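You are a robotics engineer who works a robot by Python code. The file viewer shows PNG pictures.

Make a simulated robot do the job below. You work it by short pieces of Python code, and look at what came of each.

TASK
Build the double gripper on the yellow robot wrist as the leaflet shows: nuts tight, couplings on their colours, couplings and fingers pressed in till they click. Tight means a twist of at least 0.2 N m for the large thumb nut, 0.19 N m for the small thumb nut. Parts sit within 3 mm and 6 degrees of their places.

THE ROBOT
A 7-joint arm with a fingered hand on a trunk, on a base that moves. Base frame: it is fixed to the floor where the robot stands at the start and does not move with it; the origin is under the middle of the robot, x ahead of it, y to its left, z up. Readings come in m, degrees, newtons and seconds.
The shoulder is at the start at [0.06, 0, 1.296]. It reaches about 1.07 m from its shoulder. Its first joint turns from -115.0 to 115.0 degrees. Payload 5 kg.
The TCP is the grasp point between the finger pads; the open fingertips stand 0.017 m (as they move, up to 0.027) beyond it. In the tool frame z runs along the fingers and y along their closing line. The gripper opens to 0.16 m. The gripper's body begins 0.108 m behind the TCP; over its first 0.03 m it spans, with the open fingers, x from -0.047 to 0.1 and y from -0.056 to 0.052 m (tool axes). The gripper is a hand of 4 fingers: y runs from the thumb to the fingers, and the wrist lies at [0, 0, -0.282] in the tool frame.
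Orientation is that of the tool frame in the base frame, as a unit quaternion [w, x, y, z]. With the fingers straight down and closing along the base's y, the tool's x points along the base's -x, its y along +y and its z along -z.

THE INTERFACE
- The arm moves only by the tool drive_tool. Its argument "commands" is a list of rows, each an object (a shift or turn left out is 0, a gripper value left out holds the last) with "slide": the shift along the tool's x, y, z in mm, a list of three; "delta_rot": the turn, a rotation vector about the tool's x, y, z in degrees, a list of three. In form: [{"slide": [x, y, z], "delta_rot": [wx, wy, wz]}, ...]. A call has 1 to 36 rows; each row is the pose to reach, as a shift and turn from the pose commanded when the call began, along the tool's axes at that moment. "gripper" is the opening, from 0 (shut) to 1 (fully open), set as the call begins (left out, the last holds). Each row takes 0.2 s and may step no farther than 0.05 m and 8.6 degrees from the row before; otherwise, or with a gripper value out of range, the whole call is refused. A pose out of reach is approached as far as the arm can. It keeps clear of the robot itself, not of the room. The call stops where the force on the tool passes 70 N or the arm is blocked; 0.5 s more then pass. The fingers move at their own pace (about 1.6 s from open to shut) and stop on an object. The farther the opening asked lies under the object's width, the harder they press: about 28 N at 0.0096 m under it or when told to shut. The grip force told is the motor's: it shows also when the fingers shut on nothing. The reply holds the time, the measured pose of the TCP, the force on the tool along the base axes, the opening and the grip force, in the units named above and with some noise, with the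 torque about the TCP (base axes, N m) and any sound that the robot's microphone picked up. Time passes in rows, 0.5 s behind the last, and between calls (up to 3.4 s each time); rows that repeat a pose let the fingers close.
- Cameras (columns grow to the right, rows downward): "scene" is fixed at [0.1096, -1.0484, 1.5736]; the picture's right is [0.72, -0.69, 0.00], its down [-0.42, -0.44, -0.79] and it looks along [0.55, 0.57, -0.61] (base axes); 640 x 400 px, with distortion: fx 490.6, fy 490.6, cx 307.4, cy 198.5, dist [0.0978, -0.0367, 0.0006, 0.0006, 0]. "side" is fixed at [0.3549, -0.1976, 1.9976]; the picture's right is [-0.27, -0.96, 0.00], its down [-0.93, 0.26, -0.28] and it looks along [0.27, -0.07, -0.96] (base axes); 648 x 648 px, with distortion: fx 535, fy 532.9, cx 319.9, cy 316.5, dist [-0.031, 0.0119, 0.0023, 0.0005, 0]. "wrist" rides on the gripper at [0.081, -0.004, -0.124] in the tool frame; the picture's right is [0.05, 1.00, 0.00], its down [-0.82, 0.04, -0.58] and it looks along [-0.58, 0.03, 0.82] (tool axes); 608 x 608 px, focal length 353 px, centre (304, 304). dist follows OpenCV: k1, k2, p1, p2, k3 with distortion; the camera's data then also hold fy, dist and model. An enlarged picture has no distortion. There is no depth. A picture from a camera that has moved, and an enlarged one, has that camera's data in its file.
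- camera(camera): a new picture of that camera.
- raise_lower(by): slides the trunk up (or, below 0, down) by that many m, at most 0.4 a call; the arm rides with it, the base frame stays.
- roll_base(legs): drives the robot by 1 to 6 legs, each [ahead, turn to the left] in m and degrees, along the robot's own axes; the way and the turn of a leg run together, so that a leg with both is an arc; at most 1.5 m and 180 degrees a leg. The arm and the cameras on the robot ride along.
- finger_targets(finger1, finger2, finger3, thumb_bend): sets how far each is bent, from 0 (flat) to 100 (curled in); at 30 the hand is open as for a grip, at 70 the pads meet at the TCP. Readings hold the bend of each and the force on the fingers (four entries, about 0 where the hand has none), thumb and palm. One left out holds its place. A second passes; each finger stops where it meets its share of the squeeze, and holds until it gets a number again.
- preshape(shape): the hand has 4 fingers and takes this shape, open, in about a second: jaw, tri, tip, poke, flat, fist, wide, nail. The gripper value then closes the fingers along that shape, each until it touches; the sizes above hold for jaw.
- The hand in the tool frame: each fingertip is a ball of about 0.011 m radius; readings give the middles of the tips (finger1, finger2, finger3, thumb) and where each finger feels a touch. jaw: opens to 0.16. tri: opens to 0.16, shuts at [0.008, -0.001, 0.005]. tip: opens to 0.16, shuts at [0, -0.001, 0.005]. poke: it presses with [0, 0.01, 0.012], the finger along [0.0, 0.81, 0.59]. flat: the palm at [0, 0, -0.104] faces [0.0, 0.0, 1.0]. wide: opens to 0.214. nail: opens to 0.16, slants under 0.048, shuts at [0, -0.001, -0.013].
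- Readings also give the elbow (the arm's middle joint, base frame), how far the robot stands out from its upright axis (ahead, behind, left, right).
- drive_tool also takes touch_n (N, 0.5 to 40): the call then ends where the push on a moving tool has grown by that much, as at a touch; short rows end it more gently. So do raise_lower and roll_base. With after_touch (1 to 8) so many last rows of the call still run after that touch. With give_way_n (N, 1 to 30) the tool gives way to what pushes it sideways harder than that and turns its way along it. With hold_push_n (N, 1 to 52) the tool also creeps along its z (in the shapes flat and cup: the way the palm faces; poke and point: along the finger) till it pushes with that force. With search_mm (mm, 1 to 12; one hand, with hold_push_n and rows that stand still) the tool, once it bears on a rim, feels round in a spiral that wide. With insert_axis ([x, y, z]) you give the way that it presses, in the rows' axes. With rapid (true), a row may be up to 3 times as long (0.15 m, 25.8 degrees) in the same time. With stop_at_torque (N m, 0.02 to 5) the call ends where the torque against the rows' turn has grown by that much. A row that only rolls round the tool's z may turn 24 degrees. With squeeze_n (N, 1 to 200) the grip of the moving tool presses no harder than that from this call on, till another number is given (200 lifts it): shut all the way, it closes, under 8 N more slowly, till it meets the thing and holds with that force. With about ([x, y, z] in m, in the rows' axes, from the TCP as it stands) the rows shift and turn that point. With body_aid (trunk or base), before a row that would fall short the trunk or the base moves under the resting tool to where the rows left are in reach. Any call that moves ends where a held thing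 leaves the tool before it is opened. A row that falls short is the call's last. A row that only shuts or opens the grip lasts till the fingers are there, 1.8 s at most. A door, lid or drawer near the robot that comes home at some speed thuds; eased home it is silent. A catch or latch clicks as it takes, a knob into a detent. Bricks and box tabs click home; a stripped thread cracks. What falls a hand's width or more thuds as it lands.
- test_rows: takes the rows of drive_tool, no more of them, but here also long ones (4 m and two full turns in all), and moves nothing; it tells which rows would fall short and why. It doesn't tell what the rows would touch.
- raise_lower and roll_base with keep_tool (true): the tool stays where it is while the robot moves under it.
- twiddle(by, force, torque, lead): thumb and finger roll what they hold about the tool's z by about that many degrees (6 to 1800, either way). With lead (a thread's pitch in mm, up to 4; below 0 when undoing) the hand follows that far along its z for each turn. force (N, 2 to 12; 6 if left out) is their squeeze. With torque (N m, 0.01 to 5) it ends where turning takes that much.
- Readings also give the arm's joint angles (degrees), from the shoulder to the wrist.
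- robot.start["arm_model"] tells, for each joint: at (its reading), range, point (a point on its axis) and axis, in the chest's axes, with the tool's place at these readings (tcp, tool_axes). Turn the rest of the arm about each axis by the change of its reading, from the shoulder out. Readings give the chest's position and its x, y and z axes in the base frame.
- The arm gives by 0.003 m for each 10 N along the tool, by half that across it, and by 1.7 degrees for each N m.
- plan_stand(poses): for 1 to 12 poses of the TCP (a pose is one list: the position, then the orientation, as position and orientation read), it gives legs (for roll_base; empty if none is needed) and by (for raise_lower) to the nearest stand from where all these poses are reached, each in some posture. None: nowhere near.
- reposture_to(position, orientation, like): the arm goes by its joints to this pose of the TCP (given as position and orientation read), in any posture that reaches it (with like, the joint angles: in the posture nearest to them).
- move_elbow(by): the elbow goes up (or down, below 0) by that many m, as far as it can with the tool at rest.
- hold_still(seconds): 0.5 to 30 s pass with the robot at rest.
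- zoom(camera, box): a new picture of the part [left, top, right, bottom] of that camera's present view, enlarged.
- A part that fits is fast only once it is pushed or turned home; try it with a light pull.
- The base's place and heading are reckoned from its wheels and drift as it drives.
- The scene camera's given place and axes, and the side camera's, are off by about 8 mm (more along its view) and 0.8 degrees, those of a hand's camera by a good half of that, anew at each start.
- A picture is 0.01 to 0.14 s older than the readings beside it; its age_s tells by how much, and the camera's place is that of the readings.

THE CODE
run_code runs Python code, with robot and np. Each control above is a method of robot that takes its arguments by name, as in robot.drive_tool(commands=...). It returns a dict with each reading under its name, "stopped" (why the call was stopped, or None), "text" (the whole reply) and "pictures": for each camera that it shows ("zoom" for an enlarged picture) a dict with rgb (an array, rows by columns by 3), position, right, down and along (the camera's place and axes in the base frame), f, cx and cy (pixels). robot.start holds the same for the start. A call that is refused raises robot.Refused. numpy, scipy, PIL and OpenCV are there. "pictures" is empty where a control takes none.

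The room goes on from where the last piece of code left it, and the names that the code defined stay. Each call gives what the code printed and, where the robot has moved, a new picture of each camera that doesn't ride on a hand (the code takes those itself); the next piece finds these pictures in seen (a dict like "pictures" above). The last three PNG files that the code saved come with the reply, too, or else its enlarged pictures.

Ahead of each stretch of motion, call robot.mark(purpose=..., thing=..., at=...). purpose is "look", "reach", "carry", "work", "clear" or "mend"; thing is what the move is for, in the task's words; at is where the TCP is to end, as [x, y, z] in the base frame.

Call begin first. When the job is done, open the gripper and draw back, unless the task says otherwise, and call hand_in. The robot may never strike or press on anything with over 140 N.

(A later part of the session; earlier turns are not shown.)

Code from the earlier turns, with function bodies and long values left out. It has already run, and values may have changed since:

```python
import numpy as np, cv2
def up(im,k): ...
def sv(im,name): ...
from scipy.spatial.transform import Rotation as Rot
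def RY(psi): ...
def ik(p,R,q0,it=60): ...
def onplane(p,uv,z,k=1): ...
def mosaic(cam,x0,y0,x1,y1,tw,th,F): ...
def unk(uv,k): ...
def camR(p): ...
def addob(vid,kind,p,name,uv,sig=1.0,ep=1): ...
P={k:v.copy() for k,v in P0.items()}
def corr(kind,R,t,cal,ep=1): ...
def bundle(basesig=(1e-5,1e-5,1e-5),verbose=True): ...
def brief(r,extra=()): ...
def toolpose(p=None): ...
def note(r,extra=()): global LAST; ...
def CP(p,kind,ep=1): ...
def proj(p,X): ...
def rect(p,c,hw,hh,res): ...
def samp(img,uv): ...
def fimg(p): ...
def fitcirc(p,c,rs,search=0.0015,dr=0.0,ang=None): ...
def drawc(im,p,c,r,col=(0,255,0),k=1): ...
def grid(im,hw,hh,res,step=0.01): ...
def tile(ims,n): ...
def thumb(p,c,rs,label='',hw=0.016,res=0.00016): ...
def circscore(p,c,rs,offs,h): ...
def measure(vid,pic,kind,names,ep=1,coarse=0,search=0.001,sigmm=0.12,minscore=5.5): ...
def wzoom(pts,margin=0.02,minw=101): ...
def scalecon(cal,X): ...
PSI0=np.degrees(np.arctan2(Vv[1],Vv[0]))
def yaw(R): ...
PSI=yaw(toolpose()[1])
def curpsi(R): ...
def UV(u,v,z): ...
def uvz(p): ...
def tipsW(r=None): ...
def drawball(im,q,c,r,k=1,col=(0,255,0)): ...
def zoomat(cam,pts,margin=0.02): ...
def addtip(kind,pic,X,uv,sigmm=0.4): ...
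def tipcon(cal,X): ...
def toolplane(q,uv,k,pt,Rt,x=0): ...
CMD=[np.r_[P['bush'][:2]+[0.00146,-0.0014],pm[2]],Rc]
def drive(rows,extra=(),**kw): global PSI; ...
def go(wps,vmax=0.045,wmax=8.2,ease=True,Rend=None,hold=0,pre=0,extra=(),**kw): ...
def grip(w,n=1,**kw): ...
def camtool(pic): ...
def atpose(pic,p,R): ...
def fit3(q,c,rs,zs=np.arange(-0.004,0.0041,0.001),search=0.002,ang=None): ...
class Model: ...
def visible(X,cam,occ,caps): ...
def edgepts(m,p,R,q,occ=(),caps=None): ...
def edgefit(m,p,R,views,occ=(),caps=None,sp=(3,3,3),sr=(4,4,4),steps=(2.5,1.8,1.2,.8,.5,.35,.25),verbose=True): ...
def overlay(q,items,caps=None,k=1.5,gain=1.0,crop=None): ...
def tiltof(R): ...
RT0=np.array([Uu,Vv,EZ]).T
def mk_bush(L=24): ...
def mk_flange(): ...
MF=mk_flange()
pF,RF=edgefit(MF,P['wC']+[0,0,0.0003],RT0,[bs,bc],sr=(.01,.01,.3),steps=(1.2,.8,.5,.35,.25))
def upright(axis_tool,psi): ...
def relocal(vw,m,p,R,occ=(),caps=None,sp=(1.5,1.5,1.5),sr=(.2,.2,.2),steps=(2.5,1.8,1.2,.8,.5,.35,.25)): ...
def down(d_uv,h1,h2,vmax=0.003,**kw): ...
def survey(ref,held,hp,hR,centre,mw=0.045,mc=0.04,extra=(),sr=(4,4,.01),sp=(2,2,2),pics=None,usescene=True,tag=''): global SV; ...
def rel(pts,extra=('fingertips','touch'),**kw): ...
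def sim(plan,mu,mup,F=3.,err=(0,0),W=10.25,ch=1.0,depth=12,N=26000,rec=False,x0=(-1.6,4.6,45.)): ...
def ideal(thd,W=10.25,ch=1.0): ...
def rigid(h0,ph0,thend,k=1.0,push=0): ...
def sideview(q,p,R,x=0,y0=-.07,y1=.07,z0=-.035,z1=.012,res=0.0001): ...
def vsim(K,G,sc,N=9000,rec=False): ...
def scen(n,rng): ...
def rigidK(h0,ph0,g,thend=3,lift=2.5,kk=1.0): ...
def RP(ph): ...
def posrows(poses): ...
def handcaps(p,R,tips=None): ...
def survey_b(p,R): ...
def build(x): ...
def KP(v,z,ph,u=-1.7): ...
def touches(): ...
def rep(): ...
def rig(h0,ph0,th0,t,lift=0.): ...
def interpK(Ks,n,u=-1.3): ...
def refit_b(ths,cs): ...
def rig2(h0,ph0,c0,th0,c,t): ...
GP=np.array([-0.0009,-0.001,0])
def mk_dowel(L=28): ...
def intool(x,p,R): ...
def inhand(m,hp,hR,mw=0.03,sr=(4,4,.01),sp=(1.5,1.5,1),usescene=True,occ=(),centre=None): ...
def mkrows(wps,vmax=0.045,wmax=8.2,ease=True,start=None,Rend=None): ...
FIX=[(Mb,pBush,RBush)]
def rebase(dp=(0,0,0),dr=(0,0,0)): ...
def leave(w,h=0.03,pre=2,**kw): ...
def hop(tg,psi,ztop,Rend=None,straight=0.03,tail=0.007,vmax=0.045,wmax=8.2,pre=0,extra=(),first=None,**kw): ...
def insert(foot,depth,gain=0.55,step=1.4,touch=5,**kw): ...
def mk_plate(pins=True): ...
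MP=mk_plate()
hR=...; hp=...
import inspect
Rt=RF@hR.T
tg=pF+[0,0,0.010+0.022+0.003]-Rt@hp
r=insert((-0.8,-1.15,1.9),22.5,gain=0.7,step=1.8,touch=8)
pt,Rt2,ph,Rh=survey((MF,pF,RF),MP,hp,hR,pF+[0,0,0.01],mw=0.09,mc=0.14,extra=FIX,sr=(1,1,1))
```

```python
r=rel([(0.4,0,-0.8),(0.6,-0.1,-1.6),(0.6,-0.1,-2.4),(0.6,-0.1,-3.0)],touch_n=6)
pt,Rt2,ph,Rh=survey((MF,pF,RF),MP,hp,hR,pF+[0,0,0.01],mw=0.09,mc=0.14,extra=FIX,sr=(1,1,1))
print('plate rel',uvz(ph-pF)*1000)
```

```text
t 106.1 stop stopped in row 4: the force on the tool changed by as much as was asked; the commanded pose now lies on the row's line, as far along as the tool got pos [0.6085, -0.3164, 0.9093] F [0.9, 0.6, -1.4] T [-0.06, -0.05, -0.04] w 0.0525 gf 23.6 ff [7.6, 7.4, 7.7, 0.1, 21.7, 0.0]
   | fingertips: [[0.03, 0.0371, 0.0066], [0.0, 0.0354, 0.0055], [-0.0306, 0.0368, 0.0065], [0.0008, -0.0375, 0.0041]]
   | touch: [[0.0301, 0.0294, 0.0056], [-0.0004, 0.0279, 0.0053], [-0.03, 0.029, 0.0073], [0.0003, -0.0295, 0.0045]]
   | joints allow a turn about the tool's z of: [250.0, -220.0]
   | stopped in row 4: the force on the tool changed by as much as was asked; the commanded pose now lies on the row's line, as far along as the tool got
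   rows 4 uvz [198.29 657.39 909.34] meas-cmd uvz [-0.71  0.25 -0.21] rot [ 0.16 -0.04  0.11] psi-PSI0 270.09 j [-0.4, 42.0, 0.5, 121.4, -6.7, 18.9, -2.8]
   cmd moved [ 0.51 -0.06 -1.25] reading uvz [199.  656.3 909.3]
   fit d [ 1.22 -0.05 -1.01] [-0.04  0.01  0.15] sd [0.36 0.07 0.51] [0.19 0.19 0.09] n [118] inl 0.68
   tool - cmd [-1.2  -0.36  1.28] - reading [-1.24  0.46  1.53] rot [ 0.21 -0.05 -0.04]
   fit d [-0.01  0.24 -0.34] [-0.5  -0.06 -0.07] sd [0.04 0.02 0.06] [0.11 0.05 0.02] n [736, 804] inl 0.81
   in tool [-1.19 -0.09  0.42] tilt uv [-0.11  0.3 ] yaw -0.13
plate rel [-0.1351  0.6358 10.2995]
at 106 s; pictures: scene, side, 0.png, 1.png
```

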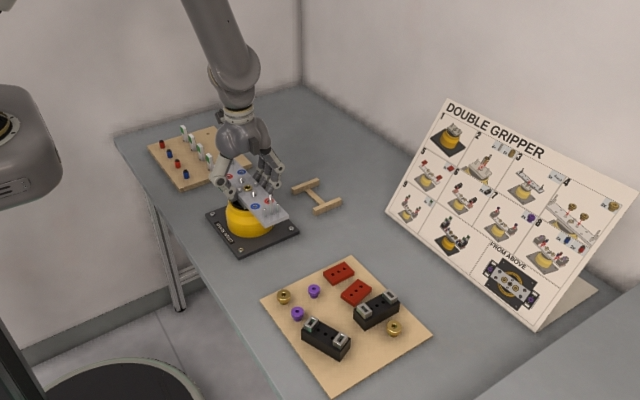

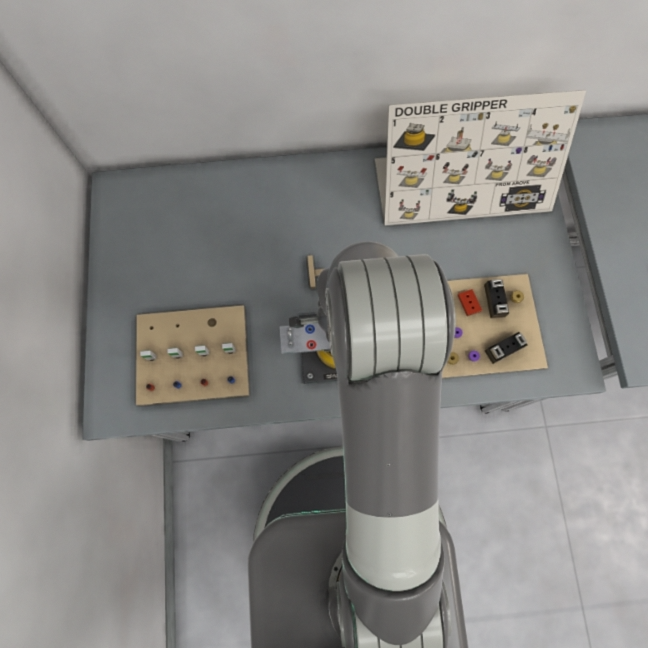

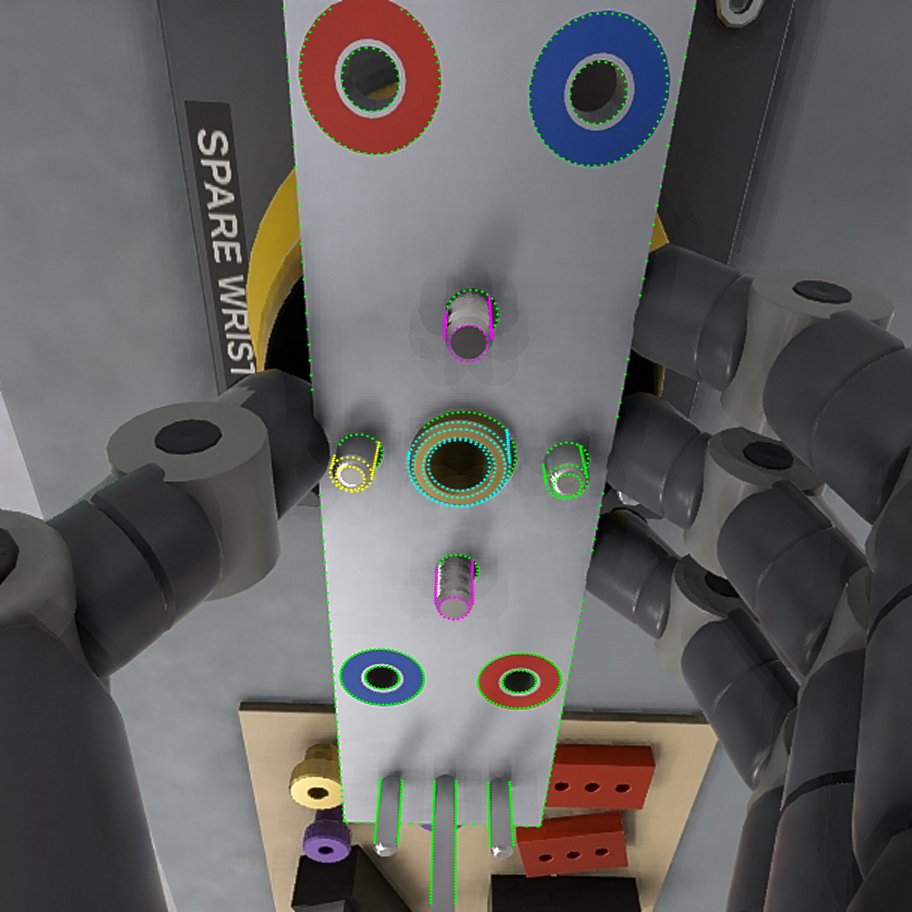

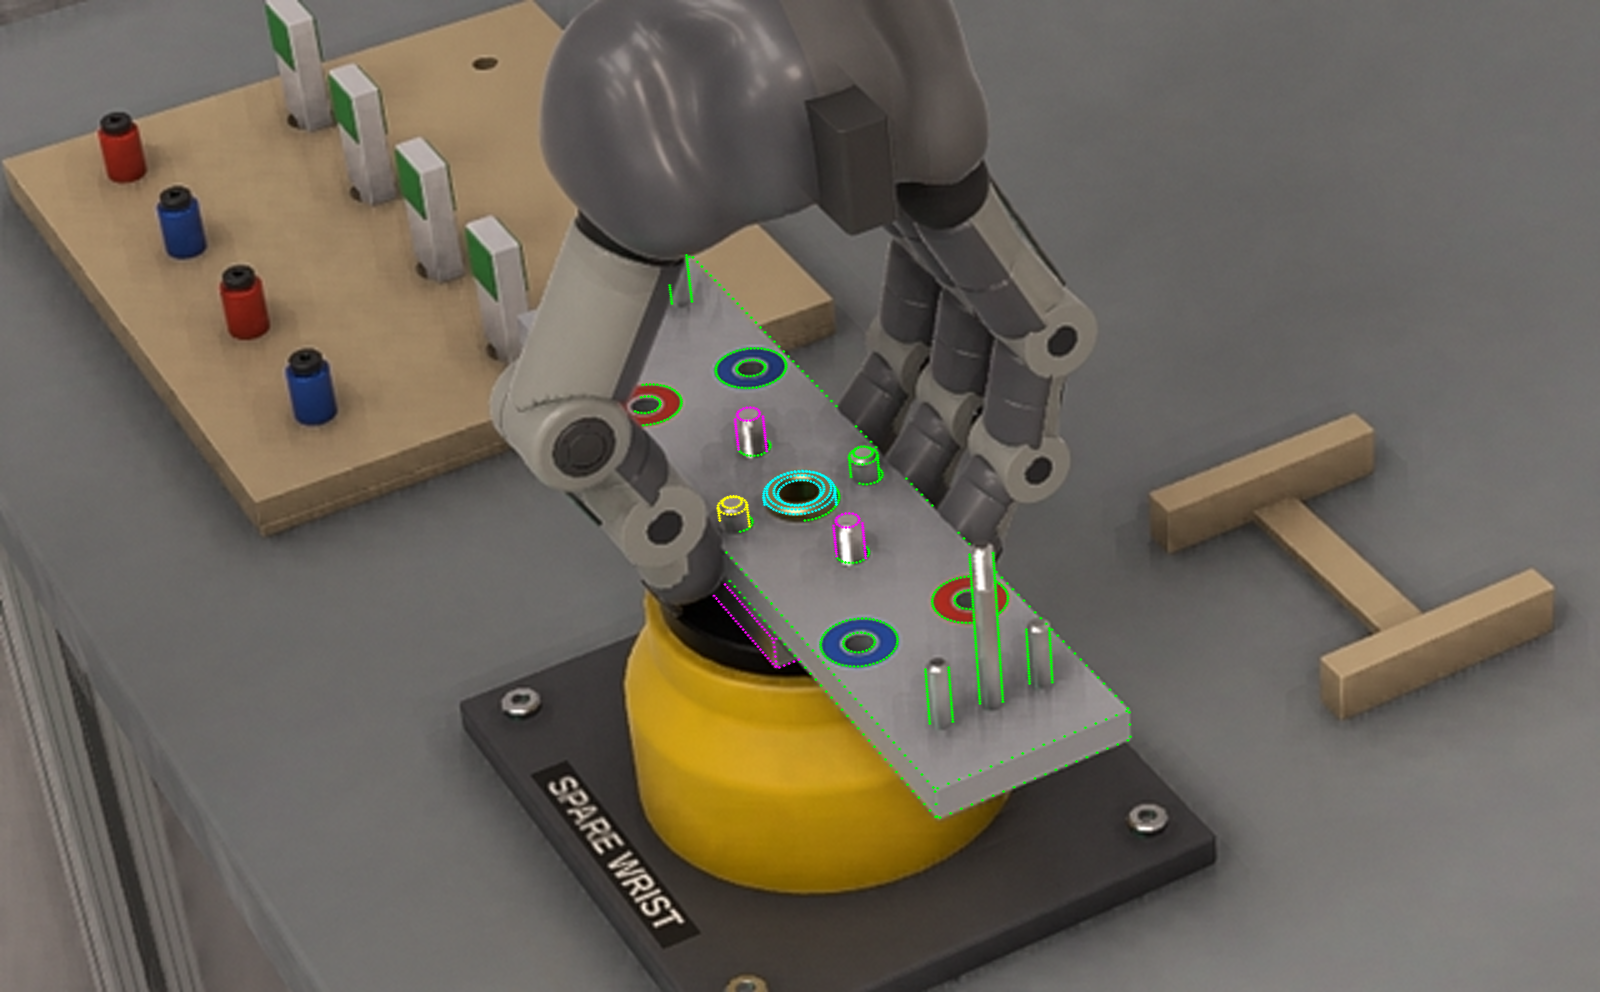

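```python
z1=wzoom([pF+UV(-0.03,0,0.016)],0.014)
z2=zoomat('scene',[P['L2'],P['n1'],P['n2']],0.03)
z3=robot.zoom(camera='side',box=[520,105,590,150])['pictures']['zoom']
sv(z1['rgb'],'0.png');sv(z2['rgb'],'1.png');sv(z3['rgb'],'2.png')
print({k:(uvz(v)*1000).round(1).tolist() for k,v in P.items()})
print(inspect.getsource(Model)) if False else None
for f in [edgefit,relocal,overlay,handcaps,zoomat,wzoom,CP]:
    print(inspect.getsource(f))
```

```text
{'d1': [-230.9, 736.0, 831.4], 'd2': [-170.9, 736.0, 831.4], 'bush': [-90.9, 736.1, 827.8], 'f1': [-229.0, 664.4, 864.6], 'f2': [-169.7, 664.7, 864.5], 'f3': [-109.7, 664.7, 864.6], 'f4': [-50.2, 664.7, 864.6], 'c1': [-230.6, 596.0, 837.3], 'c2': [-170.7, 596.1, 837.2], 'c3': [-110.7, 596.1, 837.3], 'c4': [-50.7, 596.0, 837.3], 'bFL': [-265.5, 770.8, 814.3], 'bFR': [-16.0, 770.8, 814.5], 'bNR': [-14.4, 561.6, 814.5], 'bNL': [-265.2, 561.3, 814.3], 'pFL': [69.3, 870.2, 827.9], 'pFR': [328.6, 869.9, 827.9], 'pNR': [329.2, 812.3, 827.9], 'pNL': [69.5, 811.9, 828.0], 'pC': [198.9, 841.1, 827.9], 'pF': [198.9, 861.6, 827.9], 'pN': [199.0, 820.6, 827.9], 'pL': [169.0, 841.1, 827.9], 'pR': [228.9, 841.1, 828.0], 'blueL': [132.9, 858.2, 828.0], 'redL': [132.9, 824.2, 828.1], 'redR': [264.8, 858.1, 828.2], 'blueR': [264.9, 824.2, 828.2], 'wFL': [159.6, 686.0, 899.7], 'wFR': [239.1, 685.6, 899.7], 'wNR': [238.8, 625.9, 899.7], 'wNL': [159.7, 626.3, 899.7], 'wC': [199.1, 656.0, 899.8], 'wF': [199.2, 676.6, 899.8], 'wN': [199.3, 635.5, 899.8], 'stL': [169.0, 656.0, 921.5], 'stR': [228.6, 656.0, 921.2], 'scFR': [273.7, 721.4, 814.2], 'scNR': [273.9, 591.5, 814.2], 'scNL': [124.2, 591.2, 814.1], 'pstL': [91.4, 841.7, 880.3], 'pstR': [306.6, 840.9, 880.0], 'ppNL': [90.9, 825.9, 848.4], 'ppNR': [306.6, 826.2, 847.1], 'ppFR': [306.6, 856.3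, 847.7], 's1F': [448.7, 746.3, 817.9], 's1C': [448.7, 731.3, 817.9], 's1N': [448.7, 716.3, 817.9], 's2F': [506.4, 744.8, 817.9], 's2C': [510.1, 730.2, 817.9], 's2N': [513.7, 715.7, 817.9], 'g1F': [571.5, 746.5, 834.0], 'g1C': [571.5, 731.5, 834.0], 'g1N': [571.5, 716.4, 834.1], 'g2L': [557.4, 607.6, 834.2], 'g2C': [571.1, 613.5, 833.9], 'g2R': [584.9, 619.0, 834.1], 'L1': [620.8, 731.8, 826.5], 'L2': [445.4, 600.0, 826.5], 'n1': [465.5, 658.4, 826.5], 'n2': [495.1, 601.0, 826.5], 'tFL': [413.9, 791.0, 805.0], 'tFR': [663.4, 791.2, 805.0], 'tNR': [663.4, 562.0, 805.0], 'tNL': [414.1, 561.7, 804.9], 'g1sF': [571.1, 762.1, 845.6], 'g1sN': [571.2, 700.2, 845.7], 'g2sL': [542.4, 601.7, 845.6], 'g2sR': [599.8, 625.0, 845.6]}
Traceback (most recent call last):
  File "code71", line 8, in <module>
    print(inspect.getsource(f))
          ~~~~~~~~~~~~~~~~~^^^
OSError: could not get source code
at 106 s; pictures: 0.png, 1.png, 2.png
```

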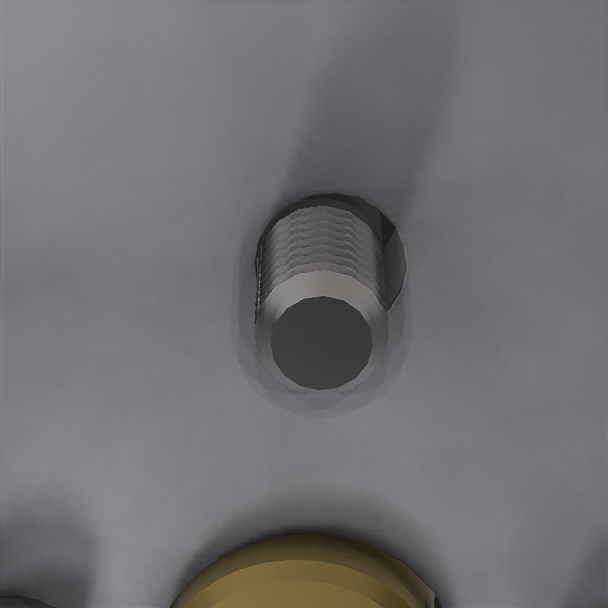

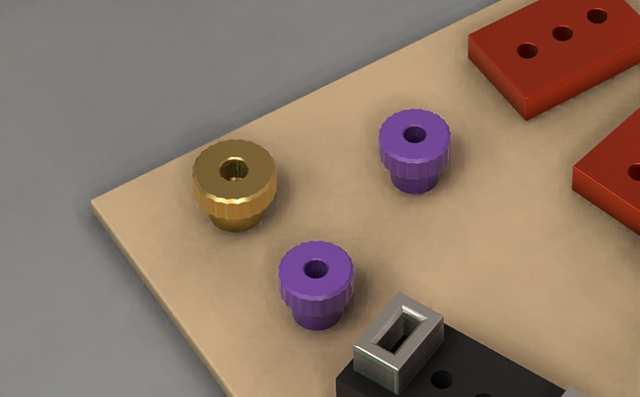

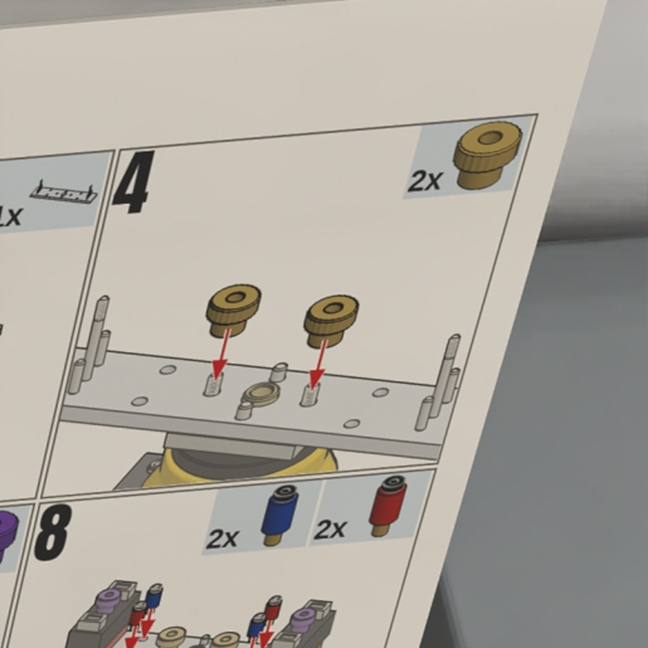

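```python
def nutmodel(R,h,r,H,rh):
    m=Model();m.cyl(R,-h+0.7,-0.7);m.cyl(r,-H,-h);m.circle(rh,0);return m
MN=nutmodel(14,10,9,22,4.75);Mn=nutmodel(12,10,7.5,22,3.7)
zc=zoomat('scene',[P['L2'],P['n1'],P['n2']],0.025);vc=CP(zc,'scene')
it=[(MN,P['L2']+[0,0,.0005],RT0),(Mn,P['n1']+[0,0,.0005],RT0),(Mn,P['n2']+[0,0,.0005],RT0)]
sv(overlay(vc,it,[],k=2.5),'0.png')
sv(up(zc['rgb'],2.5),'1.png')
```

```text
at 106 s; pictures: 0.png, 1.png
```

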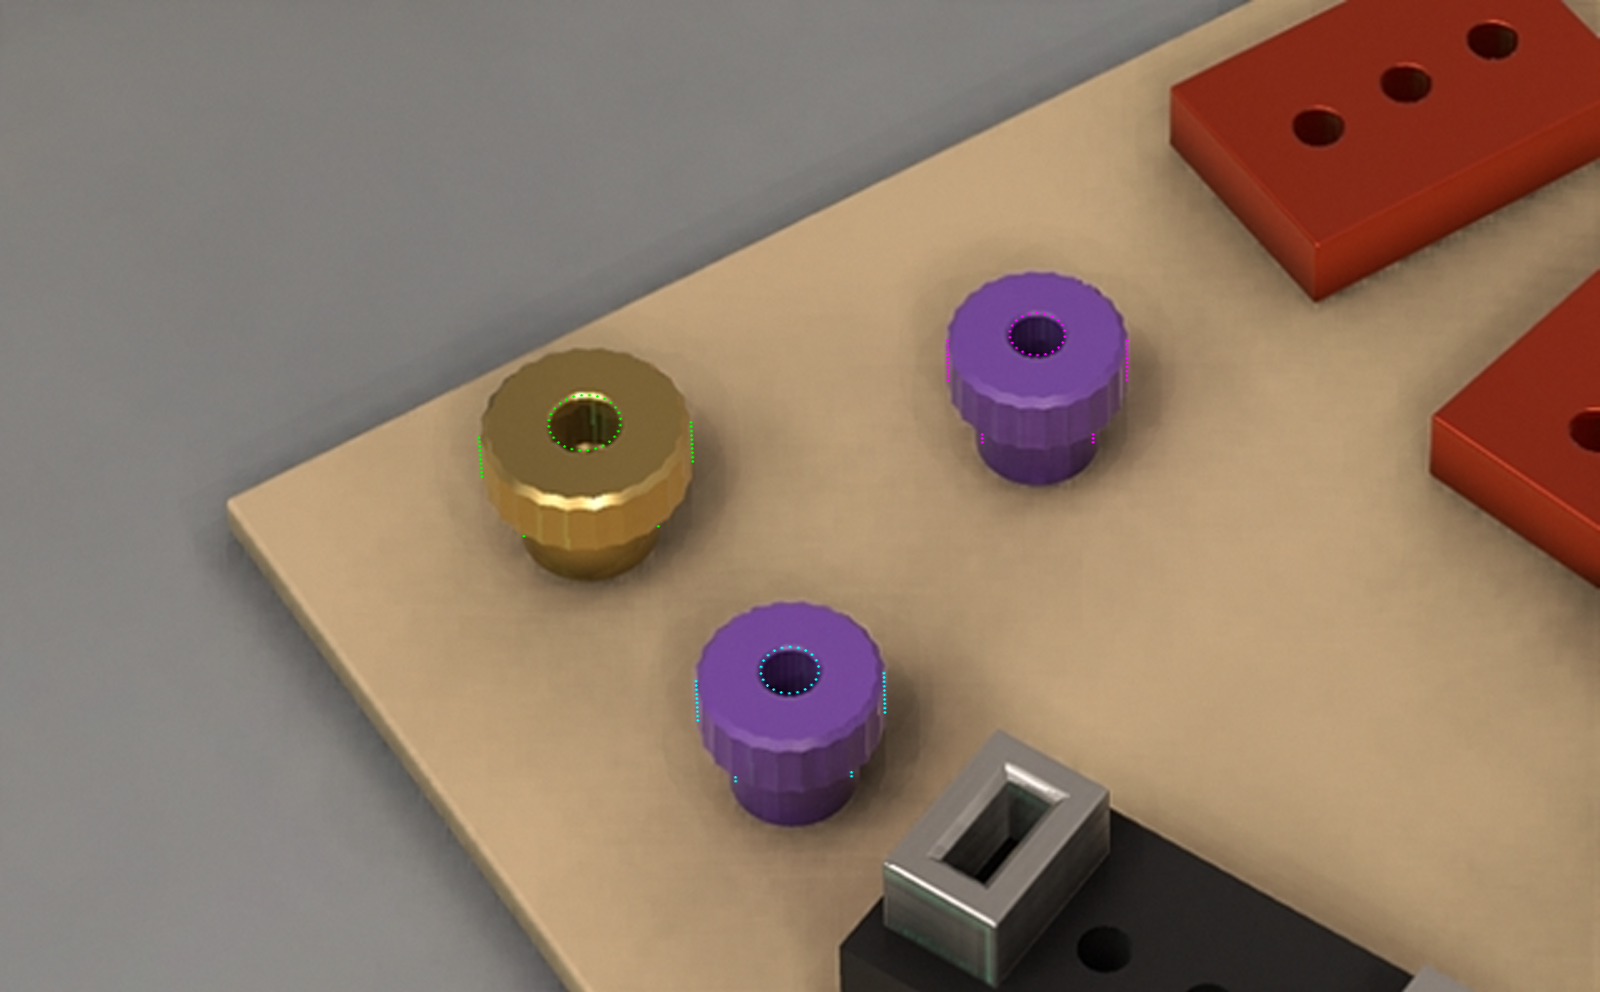

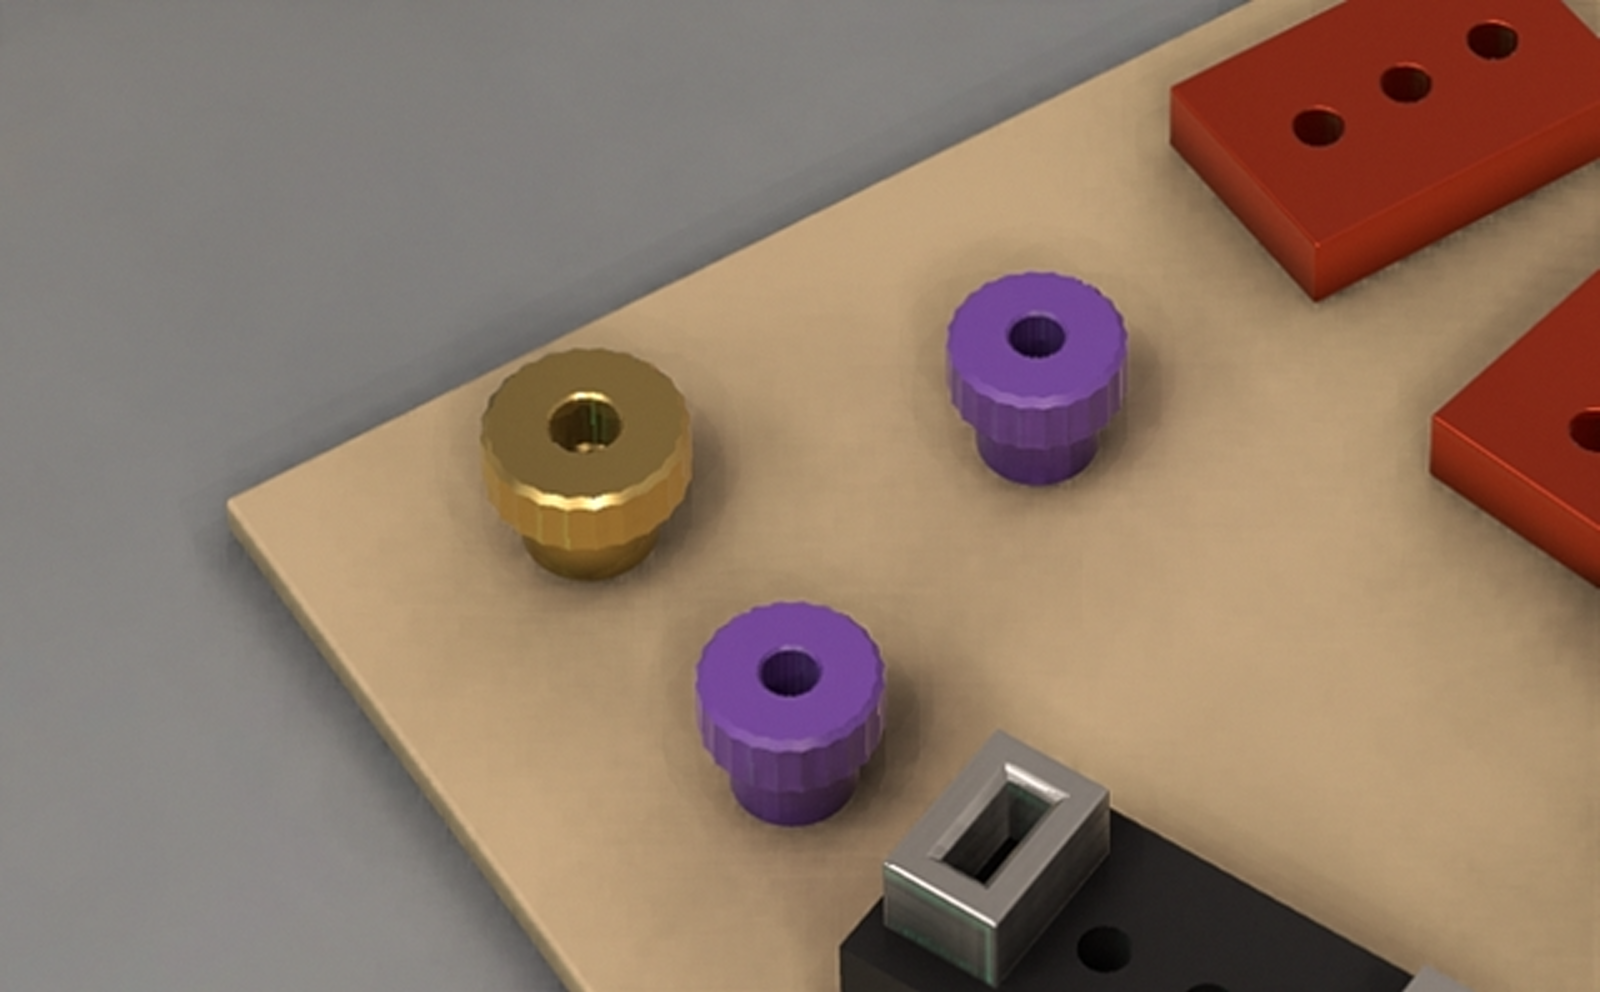

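```python
def nutmodel(R,h,r,H,rh):
    m=Model();m.cyl(R,-h+0.5,-0.7);m.cyl(r,-H,-h);m.circle(R-0.15,-0.6);m.circle(R-0.15,-h+0.3);m.circle(r-.1,-H+0.2);m.circle(rh,0);return m
MN=nutmodel(13.9,10,9,22,4.8);Mn=nutmodel(11.9,10,8,22,3.8)
NP={}
for k,m in (('L1',MN),('L2',MN),('n1',Mn),('n2',Mn)):
    zc=zoomat('scene',[P[k]],0.03);vc=CP(zc,'scene')
    p,R=edgefit(m,np.r_[P[k][:2],0.827],RT0,[vc],sp=(1,1,0.1),sr=(.01,.01,.01),steps=(1.5,1,.6,.4));NP[k]=p;print(k,(uvz(p)*1000).round(2))
zc=zoomat('scene',[P['L2'],P['n1'],P['n2']],0.025);vc=CP(zc,'scene')
it=[(MN,NP['L2'],RT0),(Mn,NP['n1'],RT0),(Mn,NP['n2'],RT0)]
sv(overlay(vc,it,[],k=2.5),'0.png')
```

```text
fit d [ 0.09 -0.16 -0.01] [0. 0. 0.] sd [0.09 0.09 0.1 ] [0.01 0.01 0.01] n [196] inl 0.57
L1 [620.92 731.66 826.99]
   fit d [ 0.23 -0.14 -0.01] [ 0.  0. -0.] sd [0.11 0.07 0.1 ] [0.01 0.01 0.01] n [200] inl 0.6
L2 [445.62 599.91 826.99]
   fit d [ 0.19  0.01 -0.  ] [ 0.  0. -0.] sd [0.11 0.09 0.1 ] [0.01 0.01 0.01] n [178] inl 0.54
n1 [465.67 658.37 827.  ]
   fit d [ 0.2  -0.05 -0.  ] [0. 0. 0.] sd [0.1  0.08 0.1 ] [0.01 0.01 0.01] n [178] inl 0.54
n2 [495.33 600.91 827.  ]
at 106 s; pictures: 0.png
```

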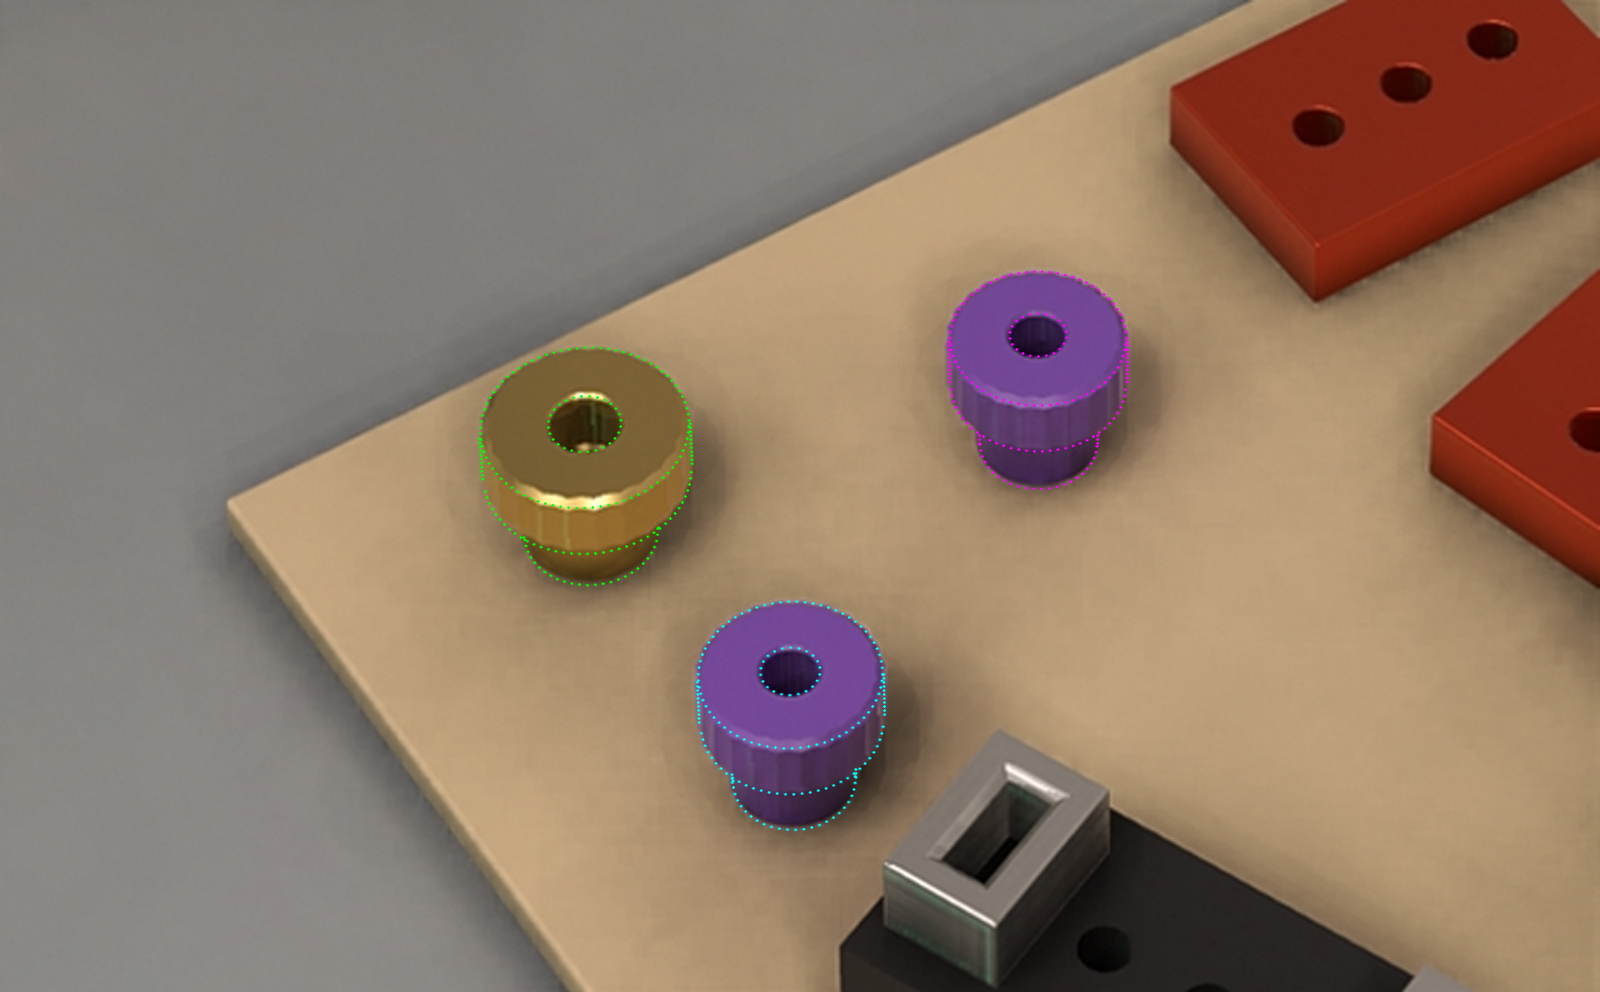

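```python
MN=nutmodel(13.9,9.4,9,21.3,4.8);Mn=nutmodel(11.9,9.4,8,21.3,3.8)
robot.mark(purpose='clear',thing='adapter plate',at=[float(x) for x in CMD[0]+[0,0,0.09]])
r=go([(CMD[0]+[0,0,0.09],PSI)],vmax=0.025,pre=2,gripper=0.09/0.16,Rend=RY(PSI),extra=('fingertips','touch'))
psi=PSI0+315
tg=NP['L2']+[0,0,0.0008]-RY(psi)@GP
print(GP)
robot.mark(purpose='reach',thing='large thumb nut',at=[float(x) for x in tg])
note(robot.preshape(shape='tip'),('fingertips',))
zc=zoomat('scene',[pF+[0,0,.02]],0.14);vc=CP(zc,'scene')
pP,RP=edgefit(MP,pF+[0,0,0.010],RF,[vc],[(MF,pF,RF)]+FIX,sp=(1,1,.5),sr=(.5,.5,1))
print('plate',uvz(pP-pF)*1000,tiltof(RP))
sv(overlay(vc,[(MP,pP,RP),(MF,pF,RF)]+FIX,[],k=2.5),'0.png')
```

```text
t 109.4 stop None pos [0.6084, -0.3173, 0.9987] F [0.2, 0.3, 0.2] T [0.01, -0.01, 0.0] w 0.0882 gf 0.1 ff [0.0, 0.0, 0.1, 0.0, 0.0, 0.0]
   | fingertips: [[0.0299, 0.0551, 0.0046], [0.0001, 0.0554, 0.0055], [-0.0296, 0.0543, 0.0056], [0.0, -0.0572, 0.004]]
   | joints allow a turn about the tool's z of: [270.0, -200.0]
   rows 9 uvz [ 199.76  656.53 1000.02] meas-cmd uvz [ 0.75 -0.62  0.47] rot [ 0.16 -0.29  0.1 ] psi-PSI0 270.08 j [0.1, 29.5, 0.9, 123.4, -9.4, 31.1, -6.6]
[-0.0009 -0.001   0.    ]
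t 110.3 stop None pos [0.6084, -0.3173, 0.9986] F [0.4, 1.3, -0.3] T [0.01, -0.01, -0.02] w 0.1597 gf 0.0 ff [0.1, 0.0, 0.0, 0.0, 0.0, 0.0]
   | fingertips: [[0.0301, 0.1208, -0.0124], [-0.0003, 0.0894, 0.007], [-0.0304, 0.1202, -0.011], [0.0003, -0.0906, 0.0052]]
   fit d [0.35 0.26 0.03] [-0.11 -0.06  0.04] sd [0.49 0.22 0.4 ] [0.14 0.06 0.03] n [1165] inl 0.88
plate [ 0.3533  0.2643 10.0326] [-0.06  0.11]
at 110 s; pictures: scene, side, 0.png
```

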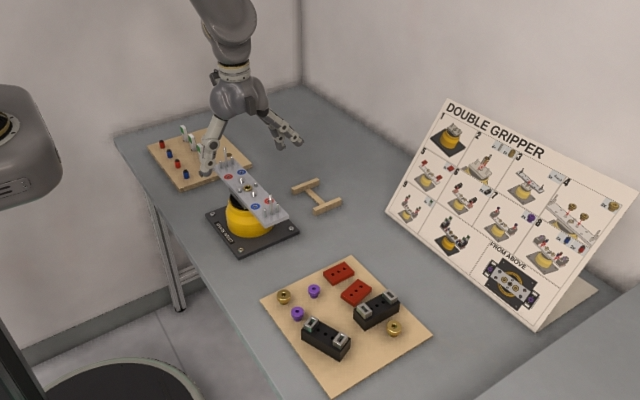

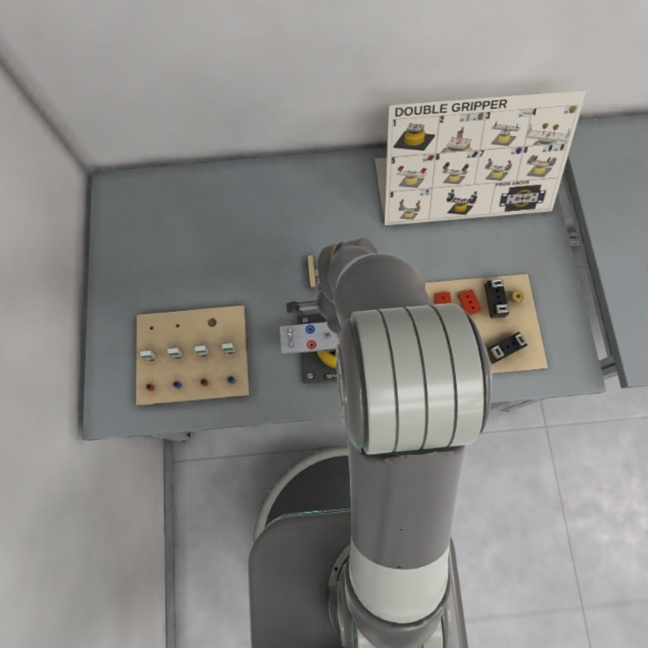

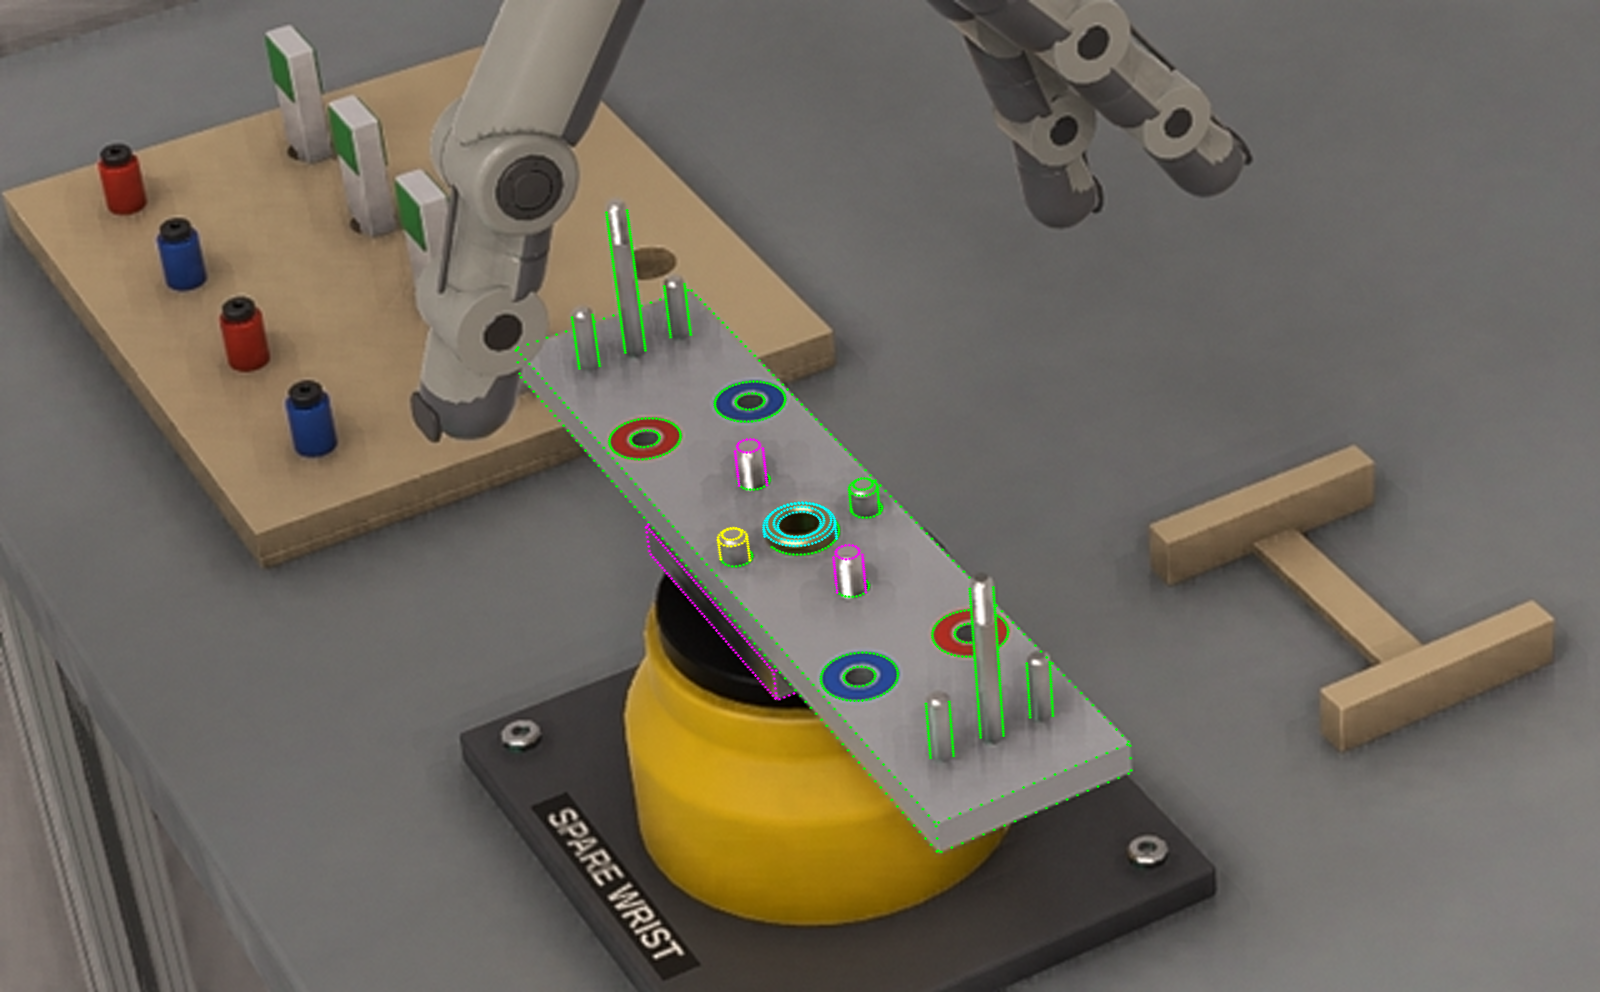

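```python
c=handcaps(np.zeros(3),np.eye(3))
print(type(c),len(c))
for x in c: print([np.round(np.array(y)*1000,1).tolist() for y in x])
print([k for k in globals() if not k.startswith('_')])
```

```text
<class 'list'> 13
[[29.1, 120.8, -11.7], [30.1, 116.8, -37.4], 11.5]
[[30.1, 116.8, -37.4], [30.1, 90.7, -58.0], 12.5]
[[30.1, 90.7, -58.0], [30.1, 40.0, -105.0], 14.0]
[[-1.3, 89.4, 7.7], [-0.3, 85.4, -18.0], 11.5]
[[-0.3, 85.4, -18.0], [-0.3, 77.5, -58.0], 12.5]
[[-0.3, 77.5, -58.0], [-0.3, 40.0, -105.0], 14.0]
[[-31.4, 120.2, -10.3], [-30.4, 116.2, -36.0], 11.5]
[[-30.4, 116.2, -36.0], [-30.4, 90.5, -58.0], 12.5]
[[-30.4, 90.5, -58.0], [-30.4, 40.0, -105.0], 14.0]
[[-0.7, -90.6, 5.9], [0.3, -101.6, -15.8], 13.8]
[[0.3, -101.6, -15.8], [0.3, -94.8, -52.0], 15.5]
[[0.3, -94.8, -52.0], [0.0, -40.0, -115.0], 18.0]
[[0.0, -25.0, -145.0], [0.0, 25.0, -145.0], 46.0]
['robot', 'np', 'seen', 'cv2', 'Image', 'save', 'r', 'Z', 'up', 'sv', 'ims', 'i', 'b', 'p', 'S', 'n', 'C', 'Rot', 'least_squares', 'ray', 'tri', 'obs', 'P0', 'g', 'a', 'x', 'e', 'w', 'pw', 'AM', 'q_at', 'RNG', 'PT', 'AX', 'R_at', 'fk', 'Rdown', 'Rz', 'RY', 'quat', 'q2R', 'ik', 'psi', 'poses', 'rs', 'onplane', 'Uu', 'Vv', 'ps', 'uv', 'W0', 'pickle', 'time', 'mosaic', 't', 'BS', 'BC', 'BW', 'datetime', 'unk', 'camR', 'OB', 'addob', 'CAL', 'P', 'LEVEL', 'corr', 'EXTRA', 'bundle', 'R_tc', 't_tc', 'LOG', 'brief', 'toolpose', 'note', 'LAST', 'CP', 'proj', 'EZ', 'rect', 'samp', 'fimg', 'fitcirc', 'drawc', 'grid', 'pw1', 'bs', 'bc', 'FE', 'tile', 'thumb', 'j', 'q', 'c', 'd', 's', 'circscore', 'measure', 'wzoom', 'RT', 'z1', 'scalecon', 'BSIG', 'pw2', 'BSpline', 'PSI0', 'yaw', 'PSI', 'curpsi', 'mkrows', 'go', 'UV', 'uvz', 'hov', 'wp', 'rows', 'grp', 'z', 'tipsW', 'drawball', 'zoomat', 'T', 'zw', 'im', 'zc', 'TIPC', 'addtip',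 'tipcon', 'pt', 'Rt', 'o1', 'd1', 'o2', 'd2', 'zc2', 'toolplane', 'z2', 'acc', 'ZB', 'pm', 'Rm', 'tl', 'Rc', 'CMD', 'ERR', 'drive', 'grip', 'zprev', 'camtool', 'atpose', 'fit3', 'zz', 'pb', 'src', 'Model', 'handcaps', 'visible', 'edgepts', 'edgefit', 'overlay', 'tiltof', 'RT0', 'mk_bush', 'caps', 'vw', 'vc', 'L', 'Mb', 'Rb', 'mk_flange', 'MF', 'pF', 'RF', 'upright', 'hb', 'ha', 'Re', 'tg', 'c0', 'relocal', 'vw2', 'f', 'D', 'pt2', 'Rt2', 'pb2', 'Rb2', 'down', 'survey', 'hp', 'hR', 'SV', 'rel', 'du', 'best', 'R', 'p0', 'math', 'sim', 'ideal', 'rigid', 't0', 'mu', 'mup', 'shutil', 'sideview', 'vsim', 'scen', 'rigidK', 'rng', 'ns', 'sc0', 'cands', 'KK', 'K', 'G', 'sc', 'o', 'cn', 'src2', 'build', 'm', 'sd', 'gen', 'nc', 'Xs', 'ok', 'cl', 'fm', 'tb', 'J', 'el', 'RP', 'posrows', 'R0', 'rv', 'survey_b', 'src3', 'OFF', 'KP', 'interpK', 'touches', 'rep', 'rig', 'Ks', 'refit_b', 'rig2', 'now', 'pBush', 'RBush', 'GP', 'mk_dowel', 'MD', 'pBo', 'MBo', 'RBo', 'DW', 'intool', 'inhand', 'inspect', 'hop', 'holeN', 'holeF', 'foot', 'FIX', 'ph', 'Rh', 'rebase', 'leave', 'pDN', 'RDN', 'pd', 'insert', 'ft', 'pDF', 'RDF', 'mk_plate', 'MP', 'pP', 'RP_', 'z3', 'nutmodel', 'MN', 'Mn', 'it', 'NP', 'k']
at 110 s; pictures: none, as the robot has not moved
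```

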